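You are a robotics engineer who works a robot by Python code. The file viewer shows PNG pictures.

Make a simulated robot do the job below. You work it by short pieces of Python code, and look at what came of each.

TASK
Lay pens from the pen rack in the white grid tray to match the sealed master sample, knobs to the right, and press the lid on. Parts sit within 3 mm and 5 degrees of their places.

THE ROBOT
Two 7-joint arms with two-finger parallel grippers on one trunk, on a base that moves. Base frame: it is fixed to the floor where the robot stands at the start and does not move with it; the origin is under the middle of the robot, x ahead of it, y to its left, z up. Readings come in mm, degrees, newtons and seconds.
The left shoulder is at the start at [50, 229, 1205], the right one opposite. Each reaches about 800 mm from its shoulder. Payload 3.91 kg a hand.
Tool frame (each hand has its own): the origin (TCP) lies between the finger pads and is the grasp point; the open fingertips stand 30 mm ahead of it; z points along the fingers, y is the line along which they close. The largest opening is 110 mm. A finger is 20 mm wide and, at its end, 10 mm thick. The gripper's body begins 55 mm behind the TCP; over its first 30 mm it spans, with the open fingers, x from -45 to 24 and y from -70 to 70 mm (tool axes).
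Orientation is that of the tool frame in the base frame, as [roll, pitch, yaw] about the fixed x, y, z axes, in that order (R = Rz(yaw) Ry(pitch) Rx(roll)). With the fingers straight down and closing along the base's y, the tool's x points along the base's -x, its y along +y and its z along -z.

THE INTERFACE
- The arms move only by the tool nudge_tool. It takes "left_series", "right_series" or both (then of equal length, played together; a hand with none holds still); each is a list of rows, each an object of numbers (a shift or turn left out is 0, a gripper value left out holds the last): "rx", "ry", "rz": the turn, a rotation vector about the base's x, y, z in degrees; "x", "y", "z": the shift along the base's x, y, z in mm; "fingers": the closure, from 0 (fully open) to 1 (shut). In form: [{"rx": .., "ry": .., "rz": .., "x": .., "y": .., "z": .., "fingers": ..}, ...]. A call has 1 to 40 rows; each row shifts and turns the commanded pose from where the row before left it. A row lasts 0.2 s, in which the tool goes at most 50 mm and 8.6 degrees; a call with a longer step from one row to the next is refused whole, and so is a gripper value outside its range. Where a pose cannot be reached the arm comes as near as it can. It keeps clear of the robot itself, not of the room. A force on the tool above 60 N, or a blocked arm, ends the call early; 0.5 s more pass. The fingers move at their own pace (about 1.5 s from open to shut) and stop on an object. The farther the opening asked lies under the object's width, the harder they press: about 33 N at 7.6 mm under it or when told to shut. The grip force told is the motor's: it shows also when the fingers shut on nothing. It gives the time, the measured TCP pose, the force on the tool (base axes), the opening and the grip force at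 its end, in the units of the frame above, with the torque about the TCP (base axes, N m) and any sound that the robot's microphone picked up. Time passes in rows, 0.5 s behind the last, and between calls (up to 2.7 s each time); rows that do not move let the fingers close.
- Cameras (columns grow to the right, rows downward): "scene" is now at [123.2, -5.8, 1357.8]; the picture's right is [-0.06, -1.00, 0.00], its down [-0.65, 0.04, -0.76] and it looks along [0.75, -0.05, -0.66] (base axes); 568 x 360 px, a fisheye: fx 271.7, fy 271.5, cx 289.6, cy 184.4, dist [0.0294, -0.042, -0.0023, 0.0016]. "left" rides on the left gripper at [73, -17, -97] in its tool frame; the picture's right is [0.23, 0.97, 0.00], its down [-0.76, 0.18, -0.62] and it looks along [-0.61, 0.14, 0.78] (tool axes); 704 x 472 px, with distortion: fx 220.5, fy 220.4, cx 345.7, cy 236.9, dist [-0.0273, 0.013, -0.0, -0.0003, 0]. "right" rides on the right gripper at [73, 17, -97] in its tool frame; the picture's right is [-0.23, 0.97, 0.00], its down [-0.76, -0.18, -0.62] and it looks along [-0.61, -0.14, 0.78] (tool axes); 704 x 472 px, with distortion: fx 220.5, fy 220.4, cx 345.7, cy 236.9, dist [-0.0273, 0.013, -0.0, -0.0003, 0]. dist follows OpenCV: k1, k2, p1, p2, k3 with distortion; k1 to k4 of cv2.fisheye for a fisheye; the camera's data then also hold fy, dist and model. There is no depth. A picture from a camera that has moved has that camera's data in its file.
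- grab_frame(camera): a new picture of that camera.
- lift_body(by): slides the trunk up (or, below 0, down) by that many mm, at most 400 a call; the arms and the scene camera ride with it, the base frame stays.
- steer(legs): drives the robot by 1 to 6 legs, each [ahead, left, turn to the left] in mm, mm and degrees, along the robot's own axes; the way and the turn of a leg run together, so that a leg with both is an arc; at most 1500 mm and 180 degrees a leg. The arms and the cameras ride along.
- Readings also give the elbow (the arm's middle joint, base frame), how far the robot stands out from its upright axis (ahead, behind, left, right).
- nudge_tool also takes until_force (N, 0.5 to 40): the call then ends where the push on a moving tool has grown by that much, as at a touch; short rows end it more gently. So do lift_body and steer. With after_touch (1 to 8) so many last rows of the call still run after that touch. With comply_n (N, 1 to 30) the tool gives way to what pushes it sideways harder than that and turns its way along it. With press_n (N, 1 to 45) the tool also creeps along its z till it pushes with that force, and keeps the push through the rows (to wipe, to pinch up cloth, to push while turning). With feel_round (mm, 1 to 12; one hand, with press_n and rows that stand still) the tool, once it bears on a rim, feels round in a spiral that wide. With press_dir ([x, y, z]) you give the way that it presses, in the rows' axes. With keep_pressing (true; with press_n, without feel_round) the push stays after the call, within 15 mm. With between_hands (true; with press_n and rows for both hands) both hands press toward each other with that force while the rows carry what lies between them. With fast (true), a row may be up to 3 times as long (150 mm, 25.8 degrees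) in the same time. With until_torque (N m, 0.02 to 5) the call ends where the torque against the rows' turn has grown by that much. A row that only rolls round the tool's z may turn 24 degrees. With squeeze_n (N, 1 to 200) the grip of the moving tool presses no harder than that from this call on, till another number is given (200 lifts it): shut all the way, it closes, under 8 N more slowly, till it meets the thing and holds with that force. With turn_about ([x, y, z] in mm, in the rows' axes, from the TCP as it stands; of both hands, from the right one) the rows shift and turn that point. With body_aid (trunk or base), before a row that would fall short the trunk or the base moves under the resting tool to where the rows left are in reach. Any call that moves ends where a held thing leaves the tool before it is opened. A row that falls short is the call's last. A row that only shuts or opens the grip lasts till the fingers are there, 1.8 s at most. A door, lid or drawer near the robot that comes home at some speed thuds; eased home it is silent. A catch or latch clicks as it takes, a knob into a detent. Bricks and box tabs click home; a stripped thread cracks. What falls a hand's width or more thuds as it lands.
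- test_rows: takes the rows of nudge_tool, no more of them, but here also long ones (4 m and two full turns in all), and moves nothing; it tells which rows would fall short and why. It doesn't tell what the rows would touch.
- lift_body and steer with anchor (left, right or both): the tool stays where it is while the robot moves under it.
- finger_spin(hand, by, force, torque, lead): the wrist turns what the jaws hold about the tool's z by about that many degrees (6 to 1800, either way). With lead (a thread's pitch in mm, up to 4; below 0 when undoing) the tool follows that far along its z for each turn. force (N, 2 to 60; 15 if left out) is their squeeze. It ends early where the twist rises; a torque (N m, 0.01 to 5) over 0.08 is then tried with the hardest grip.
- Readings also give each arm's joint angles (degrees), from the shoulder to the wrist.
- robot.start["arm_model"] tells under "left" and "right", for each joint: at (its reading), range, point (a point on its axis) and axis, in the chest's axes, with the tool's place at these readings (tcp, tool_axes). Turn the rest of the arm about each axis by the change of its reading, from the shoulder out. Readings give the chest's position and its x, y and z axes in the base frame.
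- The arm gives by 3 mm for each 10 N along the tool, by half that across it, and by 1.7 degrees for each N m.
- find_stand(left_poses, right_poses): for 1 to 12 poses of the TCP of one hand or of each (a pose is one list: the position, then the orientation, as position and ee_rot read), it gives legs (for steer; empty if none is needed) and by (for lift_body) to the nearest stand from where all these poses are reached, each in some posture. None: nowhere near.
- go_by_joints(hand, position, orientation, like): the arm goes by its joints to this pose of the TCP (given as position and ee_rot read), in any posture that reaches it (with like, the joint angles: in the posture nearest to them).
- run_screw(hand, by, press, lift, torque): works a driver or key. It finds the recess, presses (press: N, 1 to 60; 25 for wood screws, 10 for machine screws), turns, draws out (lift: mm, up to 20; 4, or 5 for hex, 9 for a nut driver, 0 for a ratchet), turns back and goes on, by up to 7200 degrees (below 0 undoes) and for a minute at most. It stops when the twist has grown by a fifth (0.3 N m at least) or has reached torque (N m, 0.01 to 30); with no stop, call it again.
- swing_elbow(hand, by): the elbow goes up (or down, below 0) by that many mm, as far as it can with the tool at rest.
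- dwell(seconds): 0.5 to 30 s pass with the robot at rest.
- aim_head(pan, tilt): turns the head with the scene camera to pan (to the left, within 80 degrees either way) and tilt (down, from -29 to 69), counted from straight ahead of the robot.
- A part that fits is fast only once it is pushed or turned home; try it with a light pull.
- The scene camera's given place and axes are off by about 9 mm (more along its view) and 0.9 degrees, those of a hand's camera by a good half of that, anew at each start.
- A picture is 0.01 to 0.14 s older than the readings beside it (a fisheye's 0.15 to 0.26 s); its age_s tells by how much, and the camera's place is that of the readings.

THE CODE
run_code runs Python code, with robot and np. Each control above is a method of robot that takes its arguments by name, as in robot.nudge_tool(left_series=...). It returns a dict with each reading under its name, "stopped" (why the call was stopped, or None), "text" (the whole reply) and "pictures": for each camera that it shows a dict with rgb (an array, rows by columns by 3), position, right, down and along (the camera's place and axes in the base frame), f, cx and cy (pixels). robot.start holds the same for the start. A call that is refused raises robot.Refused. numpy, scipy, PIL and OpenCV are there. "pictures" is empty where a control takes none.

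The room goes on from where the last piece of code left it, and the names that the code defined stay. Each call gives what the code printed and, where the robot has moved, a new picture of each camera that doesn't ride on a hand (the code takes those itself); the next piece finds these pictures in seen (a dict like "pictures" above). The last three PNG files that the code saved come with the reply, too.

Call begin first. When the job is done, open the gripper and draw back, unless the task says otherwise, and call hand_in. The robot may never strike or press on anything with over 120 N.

Request:
begin()

```text
The code runs in /workdir/runs/start0.
t: 0.0
left_position: [479.3, 50.2, 1142.6]
left_ee_rot: [180.0, 0.0, -179.9]
left_force: [0.4, 0.9, 0.1]
left_wrist_torque: [0.01, -0.02, 0.03]
left_finger_gap: 110.2
left_gripper_force: 0.0
left_joint angles: [106.0, 19.0, -89.1, 83.5, -75.6, 97.7, -114.3]
left_elbow: [340.0, 309.8, 1288.1]
right_position: [387.7, -285.6, 1199.5]
right_ee_rot: [-179.9, 0.0, 179.9]
right_force: [0.4, -0.5, -0.2]
right_wrist_torque: [0.03, -0.02, 0.04]
right_finger_gap: 110.1
right_gripper_force: 0.1
right_joint angles: [-18.9, 132.6, 33.5, 108.6, -49.8, 84.5, -143.7]
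right_elbow: [136.7, -449.1, 1406.9]
trunk travel left (down, up): [-425.0, 78.0]
robot x, y, heading: [1.0, -0.7, 0.0]
stands out: [523.0, 295.0, 370.0, 525.0]
chest position: [0.8, -0.1, 1205.5]
chest axes: [[1.0, 0.0, 0.0], [0.0, 1.0, 0.0], [0.0, 0.0, 1.0]]
head pan, tilt: [-3.5, 40.9]
at 0 s; pictures: scene
```

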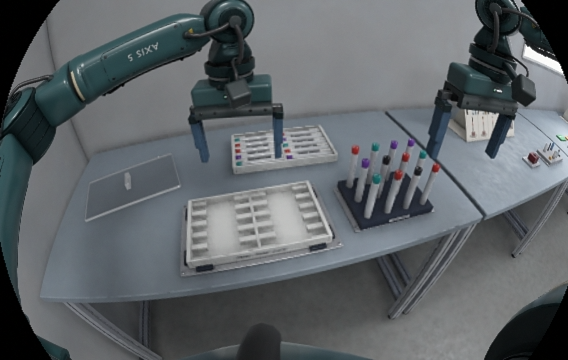

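```python
from PIL import Image
import cv2, json
print({k:v for k,v in robot.start.items() if k not in('pictures','text')})
def save(p,name,scale=2,crop=None):
    im=Image.fromarray(p['rgb'])
    if crop: im=im.crop(crop)
    im=im.resize((int(im.width*scale),int(im.height*scale)),Image.LANCZOS); im.save(name)
P={}
for c in ['scene','left','right']:
    r=robot.grab_frame(camera=c)
    P[c]=r['pictures'][c]
    print({k:v for k,v in P[c].items() if k!='rgb'})
save(P['scene'],'s.png',3);save(P['left'],'l.png',2);save(P['right'],'r.png',2)
```

```text
{'stopped': None, 't': 0.0, 'left_position': [479.3, 50.2, 1142.6], 'left_ee_rot': [180.0, 0.0, -179.9], 'left_force': [0.4, 0.9, 0.1], 'left_wrist_torque': [0.01, -0.02, 0.03], 'left_finger_gap': 110.2, 'left_gripper_force': 0.0, 'left_joint angles': [106.0, 19.0, -89.1, 83.5, -75.6, 97.7, -114.3], 'left_elbow': [340.0, 309.8, 1288.1], 'right_position': [387.7, -285.6, 1199.5], 'right_ee_rot': [-179.9, 0.0, 179.9], 'right_force': [0.4, -0.5, -0.2], 'right_wrist_torque': [0.03, -0.02, 0.04], 'right_finger_gap': 110.1, 'right_gripper_force': 0.1, 'right_joint angles': [-18.9, 132.6, 33.5, 108.6, -49.8, 84.5, -143.7], 'right_elbow': [136.7, -449.1, 1406.9], 'trunk travel left (down, up)': [-425.0, 78.0], 'robot x, y, heading': [1.0, -0.7, 0.0], 'stands out': [523.0, 295.0, 370.0, 525.0], 'chest position': [0.8, -0.1, 1205.5], 'chest axes': [[1.0, 0.0, 0.0], [0.0, 1.0, 0.0], [0.0, 0.0, 1.0]], 'head pan, tilt': [-3.5, 40.9], 'arm_model': {'left': {'at': [105.98, 18.99, -89.06, 83.46, -75.6, 97.7, -114.34], 'range': [[-66.0, 170.0], [-23.0, 147.0], [-147.0, 147.0], [2.0, 144.0], [-164.0, 164.0], [-115.0, 115.0], [-172.0, 172.0]], 'point': [[50.0, 164.6, 0.0], [50.0, 229.0, 0.0], [134.5, 259.3, 24.2], [338.0, 310.9, 82.8], [394.7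, 232.9, 100.6], [478.3, 48.9, 128.0], [478.3, 48.9, 73.0]], 'axis': [[0.0, -1.0, 0.0], [-0.2752, 0.0, 0.9614], [-0.9091, -0.3253, -0.2603], [0.2803, -0.0155, -0.9598], [-0.4098, 0.9022, -0.1342], [0.9105, 0.4136, 0.0001], [-0.0002, 0.0001, 1.0]], 'slides': [False, False, False, False, False, False, False], 'tcp': [478.3, 48.9, -62.0], 'tool_axes': [[-1.0, -0.0015, -0.0002], [-0.0015, 1.0, -0.0001], [0.0002, -0.0001, -1.0]]}, 'right': {'at': [-18.9, 132.57, 33.46, 108.63, -49.77, 84.46, -143.73], 'range': [[-66.0, 170.0], [-23.0, 147.0], [-147.0, 147.0], [2.0, 144.0], [-164.0, 164.0], [-115.0, 115.0], [-172.0, 172.0]], 'point': [[50.0, -164.6, 0.0], [50.0, -229.0, 0.0], [70.4, -297.5, 59.5], [136.3, -449.8, 200.7], [223.4, -404.9, 204.3], [387.1, -284.8, 184.6], [387.2, -284.8, 129.6]], 'axis': [[0.0, -1.0, 0.0], [-0.9461, 0.0, 0.3239], [0.2191, -0.7365, 0.64], [-0.3227, 0.5643, 0.7599], [0.8025, 0.5887, -0.0965], [-0.5915, 0.8063, -0.0001], [0.0001, 0.0, -1.0]], 'slides': [False, False, False, False, False, False, False], 'tcp': [387.2, -284.8, -5.4], 'tool_axes': [[-1.0, 0.0002, -0.0001], [0.0002, 1.0, 0.0], [0.0001, 0.0, -1.0]]}}}
{'position': array([ 123.2,   -5.8, 1357.8]), 'right': array([-0.0616, -0.9981,  0.    ]), 'down': array([-0.6539,  0.0404, -0.7555]), 'along': array([ 0.7541, -0.0466, -0.6552]), 'f': 271.7, 'cx': 289.6, 'cy': 184.4, 'fy': 271.5, 'dist': array([ 0.0294, -0.042 , -0.0023,  0.0016]), 'model': 'fisheye', 'age_s': 0.194}
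{'position': array([ 405.7,   30.7, 1240.2]), 'right': array([-0.2276,  0.9738, -0.0011]), 'down': array([0.7616, 0.1786, 0.6229]), 'along': array([ 0.6068,  0.1409, -0.7822]), 'f': 220.5, 'cx': 345.7, 'cy': 236.9, 'fy': 220.4, 'dist': array([-0.0273,  0.013 , -0.    , -0.0003,  0.    ]), 'model': 'radial', 'age_s': 0.043}
{'position': array([ 314.2, -267.9, 1297.6]), 'right': array([ 0.2271,  0.9739, -0.0015]), 'down': array([ 0.7616, -0.1767,  0.6235]), 'along': array([ 0.6069, -0.1428, -0.7818]), 'f': 220.5, 'cx': 345.7, 'cy': 236.9, 'fy': 220.4, 'dist': array([-0.0273,  0.013 , -0.    , -0.0003,  0.    ]), 'model': 'radial', 'age_s': 0.043}
at 0 s; pictures: s.png, l.png, r.png
```

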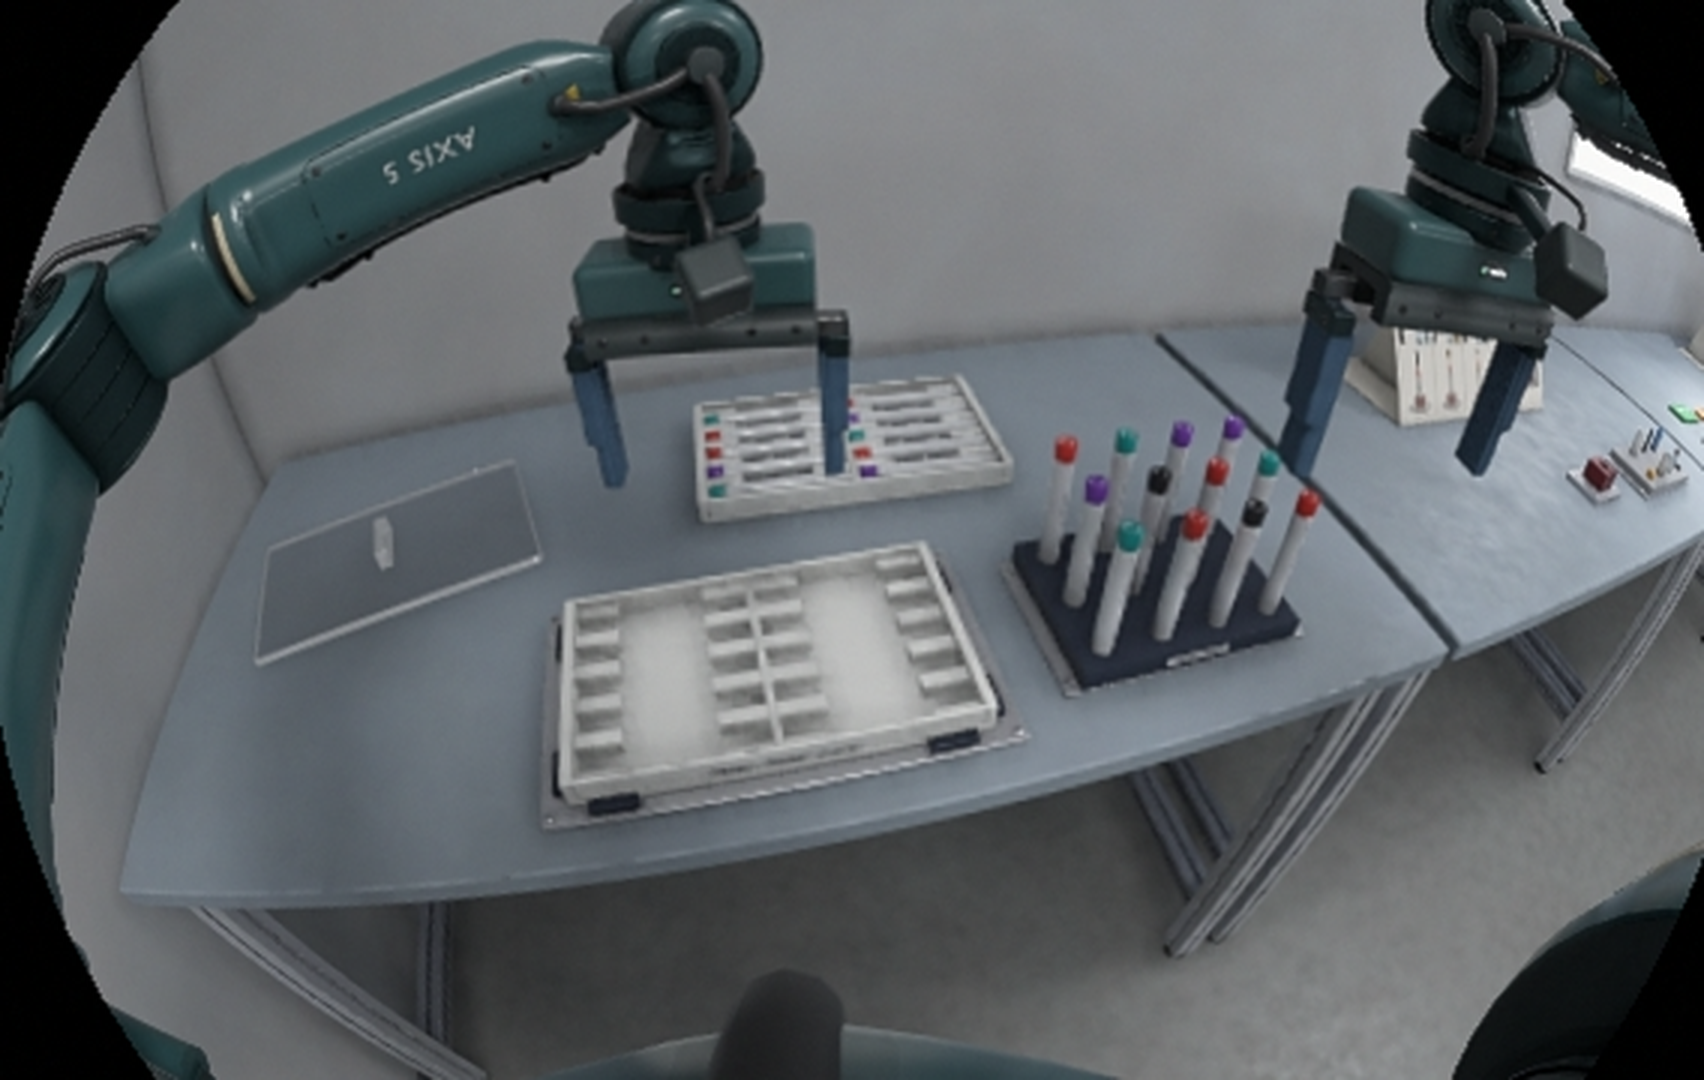

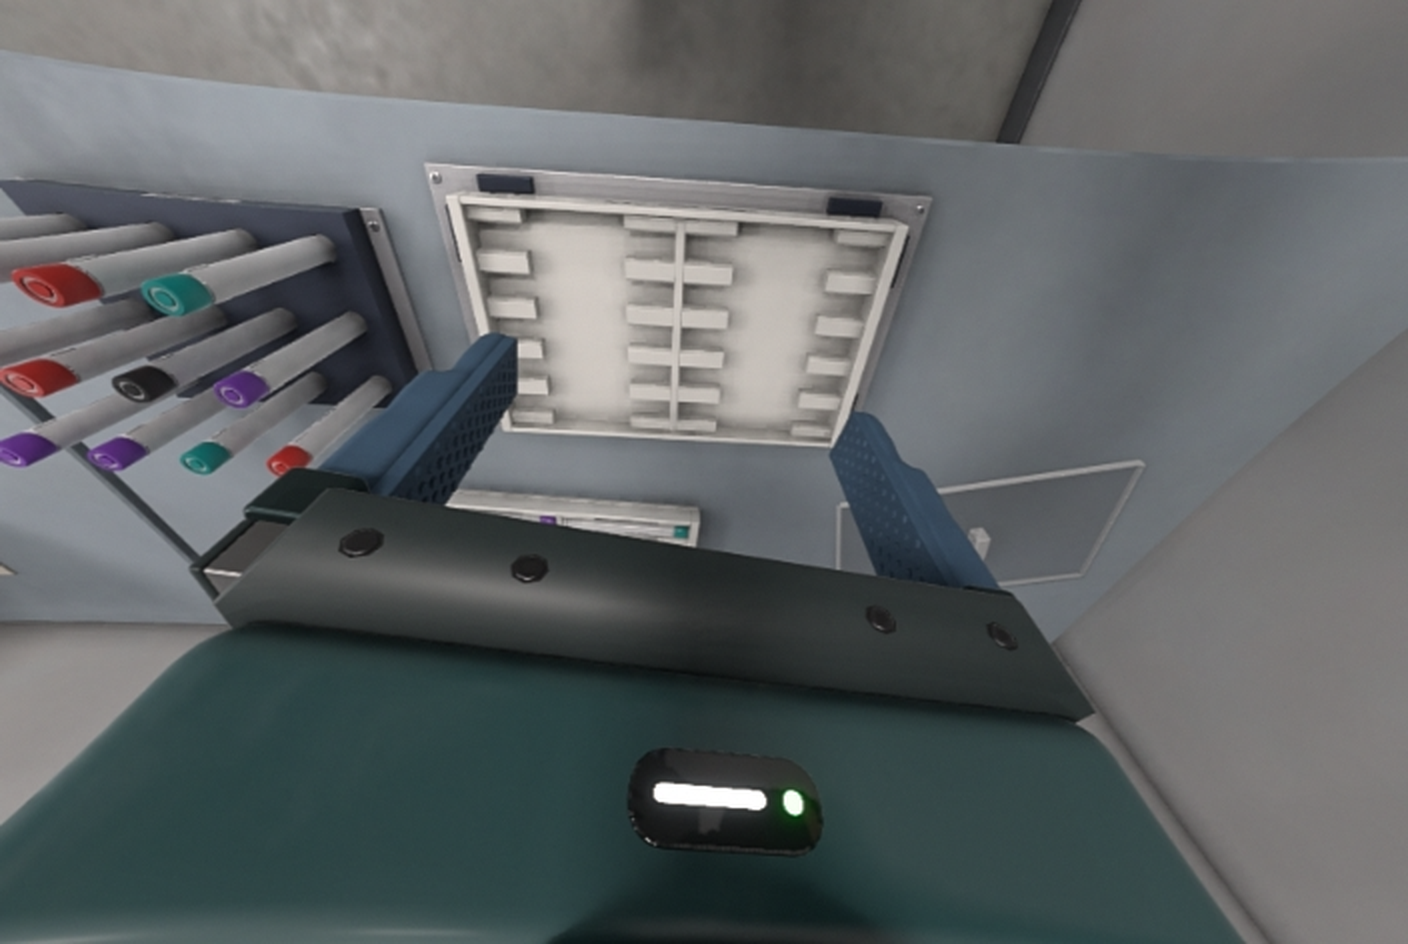

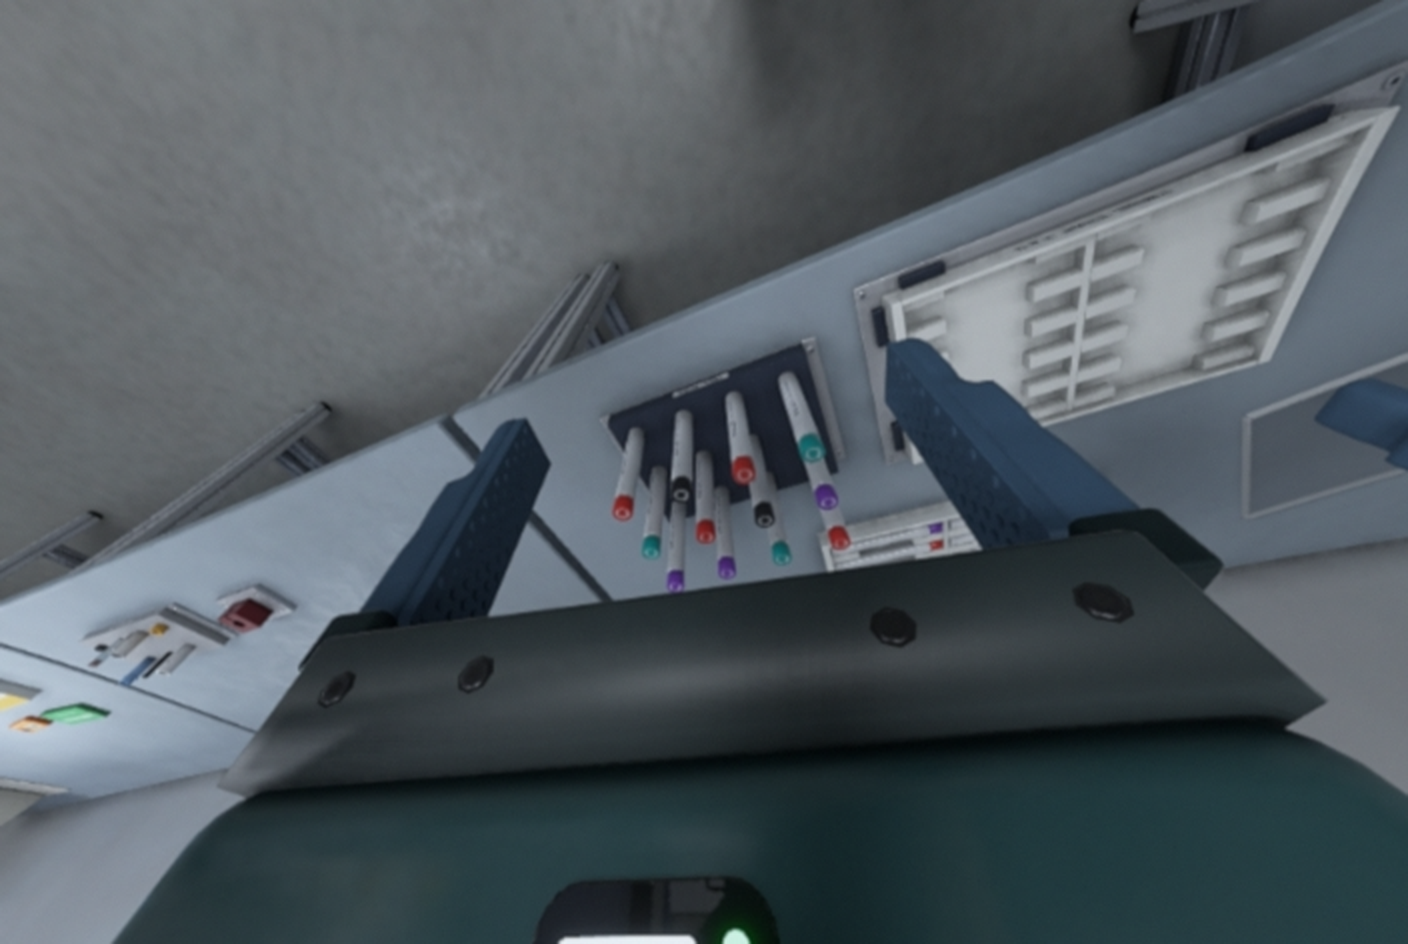

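```python
from scipy.spatial.transform import Rotation as Rot
def Kmat(p): return np.array([[p['f'],0,p['cx']],[0,p['fy'],p['cy']],[0,0,1.]])
def Rcam(p): return np.array([p['right'],p['down'],p['along']]).T
def ray(p,uv):
    uv=np.array(uv,float).reshape(-1,1,2)
    if p['model']=='fisheye': n=cv2.fisheye.undistortPoints(uv,Kmat(p),np.array(p['dist'],float))
    else: n=cv2.undistortPointsIter(uv,Kmat(p),np.array(p['dist'],float),None,None,(3,100,1e-9))
    n=n.reshape(-1,2); d=np.c_[n,np.ones(len(n))]@Rcam(p).T
    d/=np.linalg.norm(d,axis=1)[:,None]
    return d[0] if len(d)==1 else d
def proj(p,X):
    X=np.array(X,float).reshape(-1,3); c=(X-p['position'])@Rcam(p)
    if p['model']=='fisheye': u,_=cv2.fisheye.projectPoints(c.reshape(-1,1,3),np.zeros(3),np.zeros(3),Kmat(p),np.array(p['dist'],float))
    else: u,_=cv2.projectPoints(c,np.zeros(3),np.zeros(3),Kmat(p),np.array(p['dist'],float))
    u=u.reshape(-1,2); return u[0] if len(u)==1 else u
def onz(p,uv,z):
    d=ray(p,uv); o=np.array(p['position'])
    if d.ndim==1: return o+d*(z-o[2])/d[2]
    return o+d*((z-o[2])/d[:,2])[:,None]
def tri(obs):
    A=np.zeros((3,3));b=np.zeros(3)
    for p,uv in obs:
        d=ray(p,uv);M=np.eye(3)-np.outer(d,d);A+=M;b+=M@p['position']
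    X=np.linalg.solve(A,b)
    return X,[round(float(np.linalg.norm(np.cross(X-p['position'],ray(p,uv)))),1) for p,uv in obs]
np.set_printoptions(precision=1,suppress=True,linewidth=150)
S,L,R_=P['scene'],P['left'],P['right']
def s3(u,v): return ((u+.5)/3-.5,(v+.5)/3-.5)
def s2(u,v): return ((u+.5)/2-.5,(v+.5)/2-.5)
print('plate near right screw',tri([(S,s3(1020,735)),(L,s2(435,177)),(R_,s2(862,295))]))
print('plate near left screw',tri([(S,s3(549,820)),(L,s2(920,209)),(R_,s2(1393,80))]))
print('tray NR',tri([(S,s3(997,708)),(L,s2(448,195)),(R_,s2(884,297))]))
print('tray NL',tri([(S,s3(562,783)),(L,s2(908,225)),(R_,s2(1398,108))]))
print('tray FL',tri([(S,s3(565,601)),(L,s2(835,445)),(R_,s2(1270,360))]))
print('teal front',tri([(S,s3(1130,528)),(L,s2(163,297)),(R_,s2(813,452))]))
print('red front',tri([(S,s3(1196,517)),(L,s2(40,287)),(R_,s2(744,473))]))
print('red back',tri([(S,s3(1066,441)),(L,s2(281,466)),(R_,s2(841,541))]))
print('lid',tri([(S,s3(258,660)),(L,s2(1143,464))]))
print('master NL',tri([(S,s3(700,500)),(L,s2(699,513))]))
```

```text
plate near right screw (array([ 473.4, -140. ,  868.7]), [0.8, 0.3, 0.9])
plate near left screw (array([409.2, 200.2, 881. ]), [3.1, 4.1, 3.7])
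tray NR (array([ 477.7, -123.3,  889.7]), [6.3, 0.8, 7.0])
tray NL (array([419.9, 183.1, 910.1]), [1.7, 2.9, 2.4])
tray FL (array([599.5, 214. , 910. ]), [3.7, 4.1, 4.1])
teal front (array([ 537.3, -217.5, 1009.2]), [4.6, 3.3, 2.9])
red front (array([ 548.1, -274.5, 1007.4]), [5.5, 3.7, 3.4])
red back (array([ 646.9, -198.2, 1009.6]), [4.8, 4.8, 2.9])
lid (array([566.5, 556. , 872.2]), [2.4, 2.4])
master NL (array([678.9, 102.9, 943.7]), [2.0, 2.0])
at 0 s; pictures: none, as the robot has not moved
```

```python
ST={'last':robot.start}
def upd(r):
    ST['last']=r; return r
def pose(h,r=None):
    r=r or ST['last']
    return np.array(r[h+'_position'],float),Rot.from_euler('xyz',r[h+'_ee_rot'],degrees=True)
def mkrows(p0,R0,p1,R1,step=35,astep=7,fingers=None,nmin=1):
    d=np.array(p1,float)-p0; rv=(R1*R0.inv()).as_rotvec(degrees=True)
    n=int(max(nmin,np.ceil(np.linalg.norm(d)/step),np.ceil(np.linalg.norm(rv)/astep)))
    rows=[]
    for i in range(n):
        row=dict(x=d[0]/n,y=d[1]/n,z=d[2]/n,rx=rv[0]/n,ry=rv[1]/n,rz=rv[2]/n)
        row={k:float(v) for k,v in row.items()}
        if fingers is not None: row['fingers']=float(fingers)
        rows.append(row)
    return rows
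def brief(h,r=None):
    r=r or ST['last']
    print(h,'t',r['t'],'pos',r[h+'_position'],'rot',r[h+'_ee_rot'],'F',r[h+'_force'],'gap',r[h+'_finger_gap'],'gf',r[h+'_gripper_force'],'stop',r['stopped'])
def nud(h,rows,**k):
    r=upd(robot.nudge_tool(**{h+'_series':rows},**k)); return r
def goto(h,p,R=None,step=35,astep=7,fingers=None,quiet=False,test=True,**k):
    p0,R0=pose(h)
    if R is None: R=R0
    rows=mkrows(p0,R0,p,R,step,astep,fingers)
    if test:
        t=robot.test_rows(**{h+'_series':rows[:40]})
        ST['test']=t
    for i in range(0,len(rows),40):
        r=nud(h,rows[i:i+40],**k)
        if r['stopped']: break
    if not quiet or r['stopped']: brief(h)
    return r
def Rdown(yaw=0): return Rot.from_euler('xyz',[180,0,180+yaw],degrees=True)
def grab(c):
    return robot.grab_frame(camera=c)['pictures'][c]
p0,R0=pose('left')
t=robot.test_rows(left_series=mkrows(p0,R0,[690,30,1100],Rdown(0)))
print(t['text'])
```

```text
left hand would fall short: row 5, 6, 7 (row 5: the arm is stretched; short by 9.0 mm and 0.0 degrees; no clear posture reaches the last pose from here; it does with the base 200.0 mm ahead and 0.0 to the left; with body_aid the robot looks for a place from which the rows are in reach)
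at 0 s; pictures: scene
```

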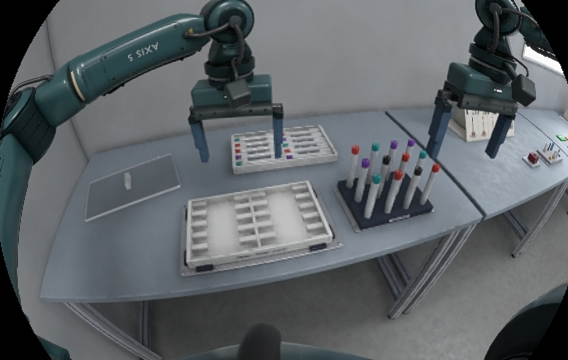

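```python
def check(h,p,R):
    p0,R0=pose(h); t=robot.test_rows(**{h+'_series':mkrows(p0,R0,p,R)}); print(t['text'][:400]); return t
Rt=Rot.from_euler('y',-18,degrees=True)*Rdown(0)
print(Rt.as_matrix())
t=check('left',[660,30,1060],Rt)
print({k:v for k,v in t.items() if k not in('pictures',)})
```

```text
[[-1.   0.   0.3]
 [ 0.   1.   0. ]
 [-0.3  0.  -1. ]]
every row is in reach
{'stopped': None, 'text': 'every row is in reach', 'every row is in reach': ''}
at 0 s; pictures: scene
```

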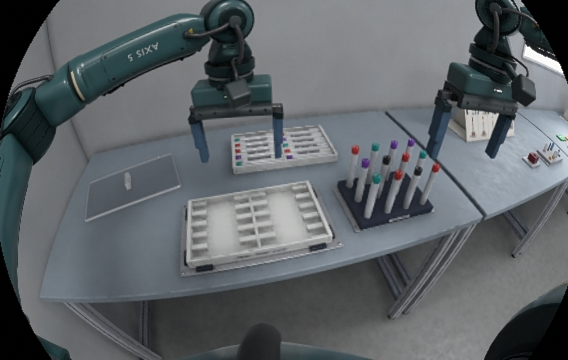

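```python
def goto(h,p,R=None,step=35,astep=7,fingers=None,quiet=False,test=True,**k):
    p0,R0=pose(h)
    if R is None: R=R0
    rows=mkrows(p0,R0,p,R,step,astep,fingers)
    if test:
        t=robot.test_rows(**{h+'_series':rows[:40]})
        if 'every row is in reach' not in t['text']:
            raise RuntimeError(t['text'])
    for i in range(0,len(rows),40):
        r=nud(h,rows[i:i+40],**k)
        if r['stopped']: break
    if not quiet or r['stopped']: brief(h)
    return r
def saverot(p,name,scale=2,crop=None):
    im=Image.fromarray(p['rgb'])
    if crop: im=im.crop(crop)
    im=im.resize((int(im.width*scale),int(im.height*scale)),Image.LANCZOS).rotate(180); im.save(name)
r=goto('left',[660,30,1060],Rt)
print(r['text'])
L1=grab('left'); saverot(L1,'l.png',2.5)
```

```text
left t 1.7 pos [656.1, 27.8, 1058.6] rot [-179.8, 17.8, 179.7] F [-0.4, -0.6, 1.0] gap 110.2 gf 0.1 stop None
t: 1.7
left_position: [656.1, 27.8, 1058.6]
left_ee_rot: [-179.8, 17.8, 179.7]
left_force: [-0.4, -0.6, 1.0]
left_wrist_torque: [0.0, 0.01, 0.04]
left_finger_gap: 110.2
left_gripper_force: 0.1
left_joint angles: [95.6, -0.1, -95.3, 40.7, -93.8, 77.2, -138.5]
left_elbow: [358.1, 209.9, 1232.7]
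right_position: [387.6, -285.6, 1199.6]
right_ee_rot: [-179.9, 0.0, 179.9]
right_force: [0.3, 0.1, -0.1]
right_wrist_torque: [0.01, -0.03, 0.01]
right_finger_gap: 110.1
right_gripper_force: 0.0
right_joint angles: [-18.9, 132.6, 33.5, 108.6, -49.8, 84.5, -143.7]
right_elbow: [136.7, -449.1, 1406.9]
left joints allow a turn about the tool's z of: [30.0, -310.0]
trunk travel left (down, up): [-425.0, 78.0]
robot x, y, heading: [1.0, -0.7, 0.0]
stands out: [682.0, 295.0, 295.0, 525.0]
chest position: [0.8, -0.1, 1205.5]
chest axes: [[1.0, 0.0, 0.0001], [0.0, 1.0, 0.0], [-0.0001, 0.0, 1.0]]
head pan, tilt: [-3.5, 40.9]
at 2 s; pictures: scene, l.png
```

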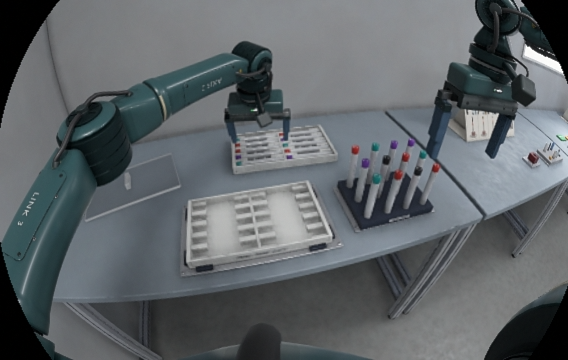

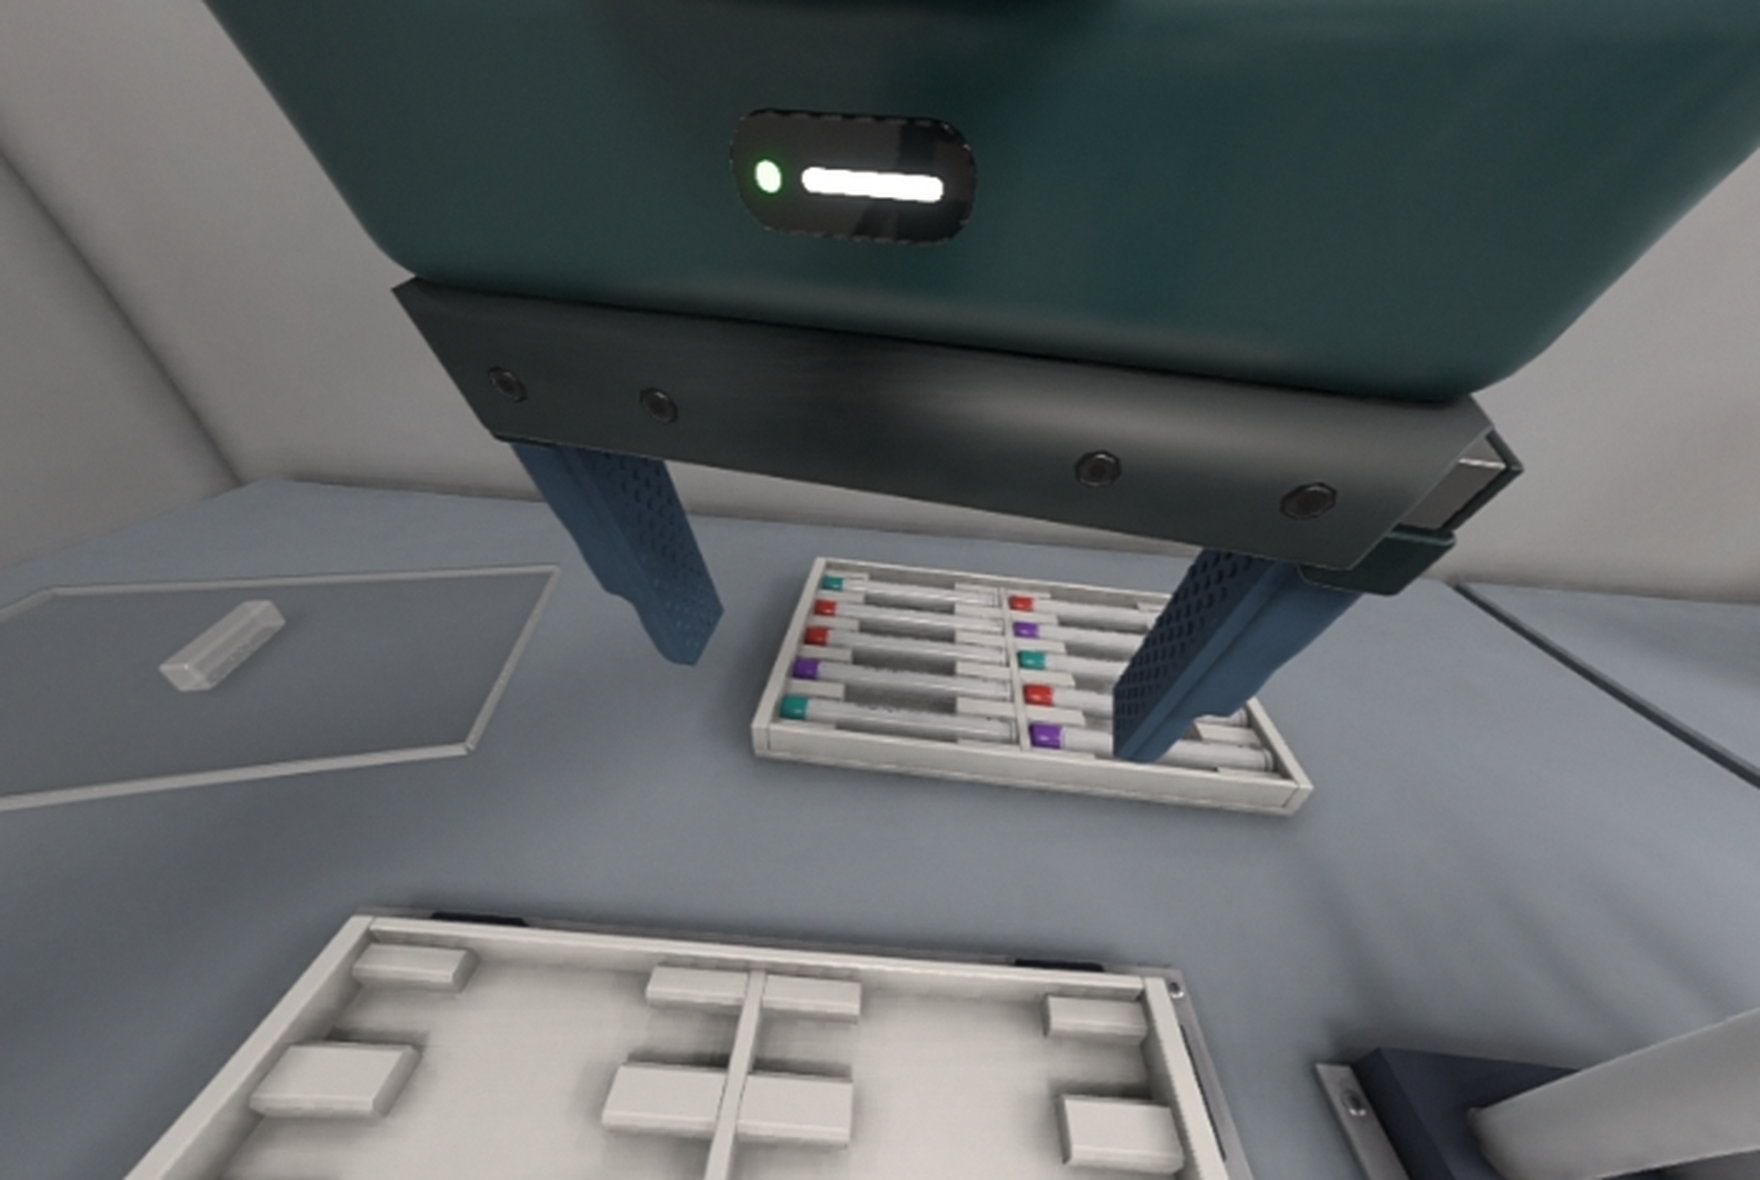

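```python
saverot(L1,'a.png',6,crop=(170,135,420,260))
saverot(R_,'b.png',7,crop=(480,70,640,160))
saverot(R_,'c.png',7,crop=(290,160,440,305))
```

```text
at 2 s; pictures: a.png, b.png, c.png
```

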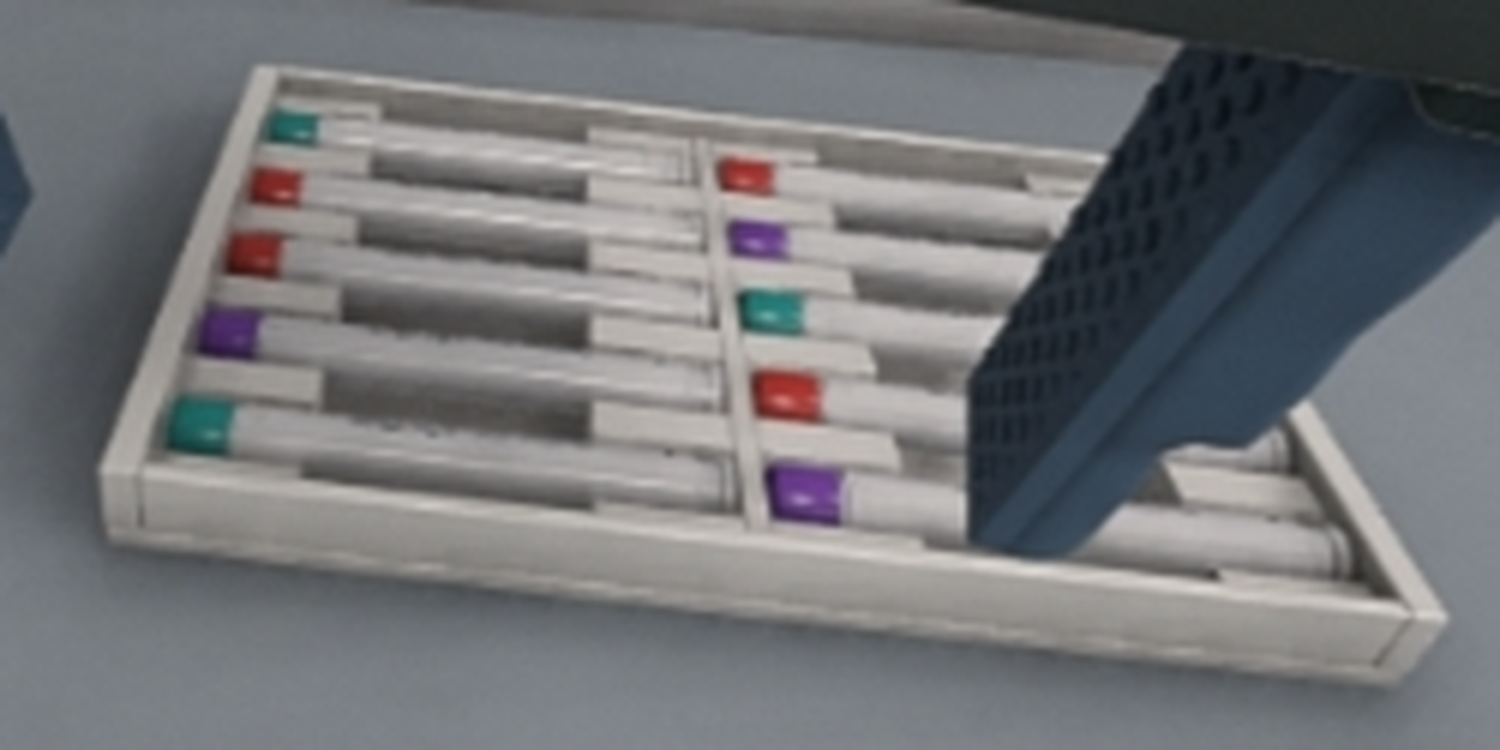

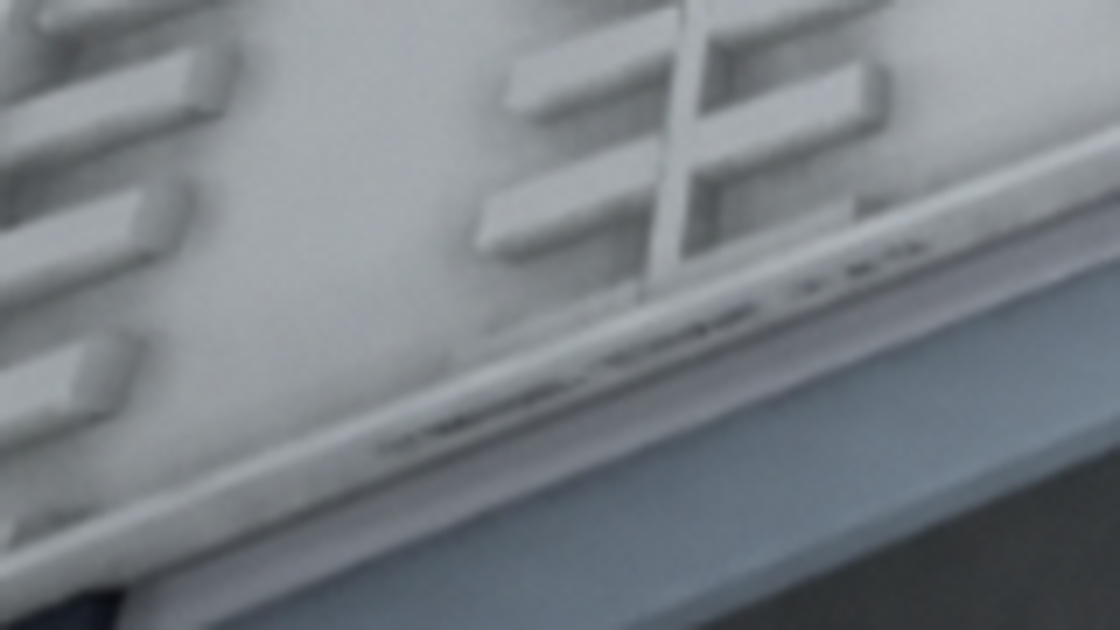

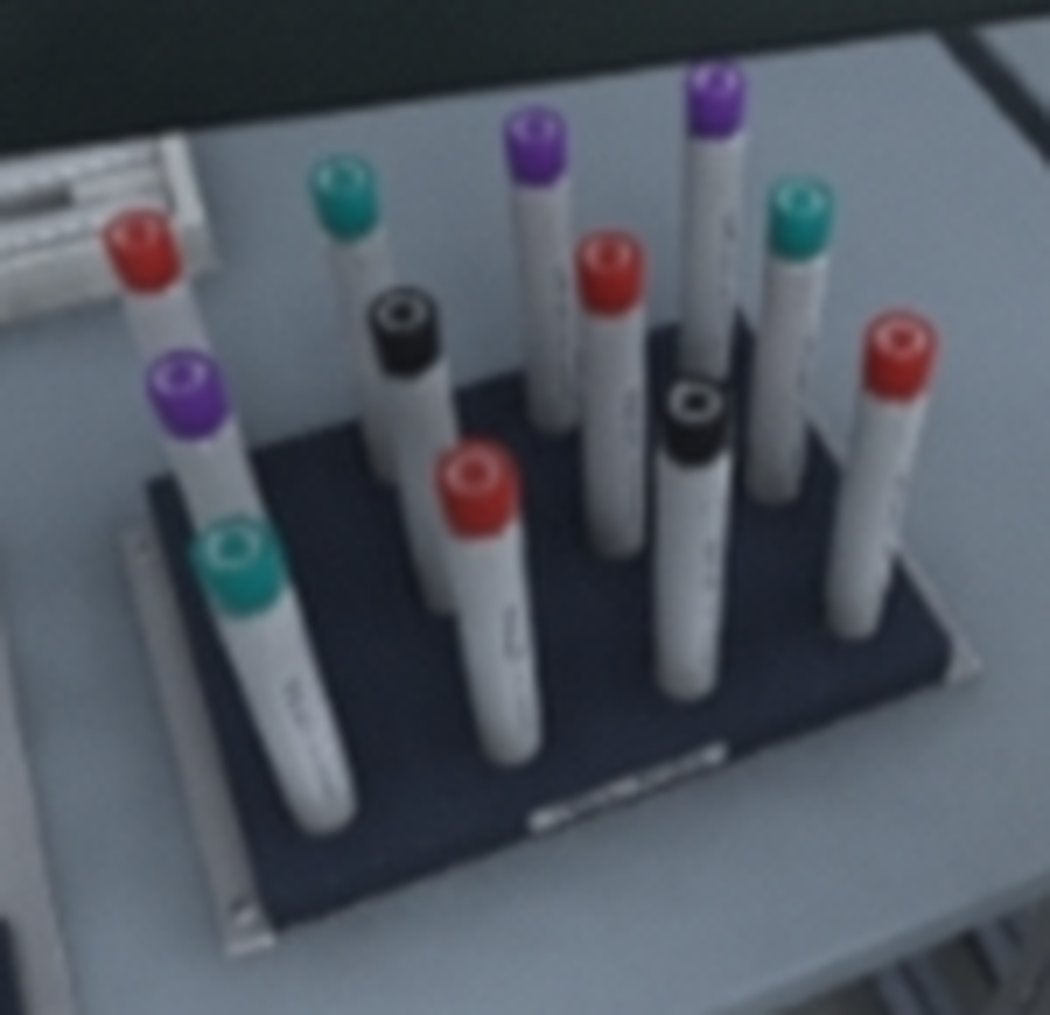

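```python
goto('left',[560,40,1080],Rdown(0))
L2=grab('left')
goto('left',[430,20,1000],Rot.from_euler('y',-10,degrees=True)*Rdown(10))
L3=grab('left'); saverot(L3,'a.png',2.5)
goto('right',[400,-286,1200],Rot.from_euler('y',40,degrees=True)*Rdown(0))
R1=grab('right'); saverot(R1,'b.png',2)
saverot(L2,'c.png',2.5)
```

```text
left t 2.8 pos [562.2, 42.1, 1080.7] rot [179.6, 0.5, -179.8] F [-1.1, -0.4, -0.1] gap 110.2 gf 0.0 stop None
left t 4.1 pos [428.9, 19.8, 1001.8] rot [-178.2, 9.6, -169.8] F [0.0, -0.4, 0.1] gap 110.2 gf 0.1 stop None
right t 5.9 pos [398.4, -284.6, 1197.9] rot [179.7, -39.9, -180.0] F [-0.3, -0.1, 0.3] gap 110.1 gf 0.1 stop None
at 6 s; pictures: scene, a.png, b.png, c.png
```

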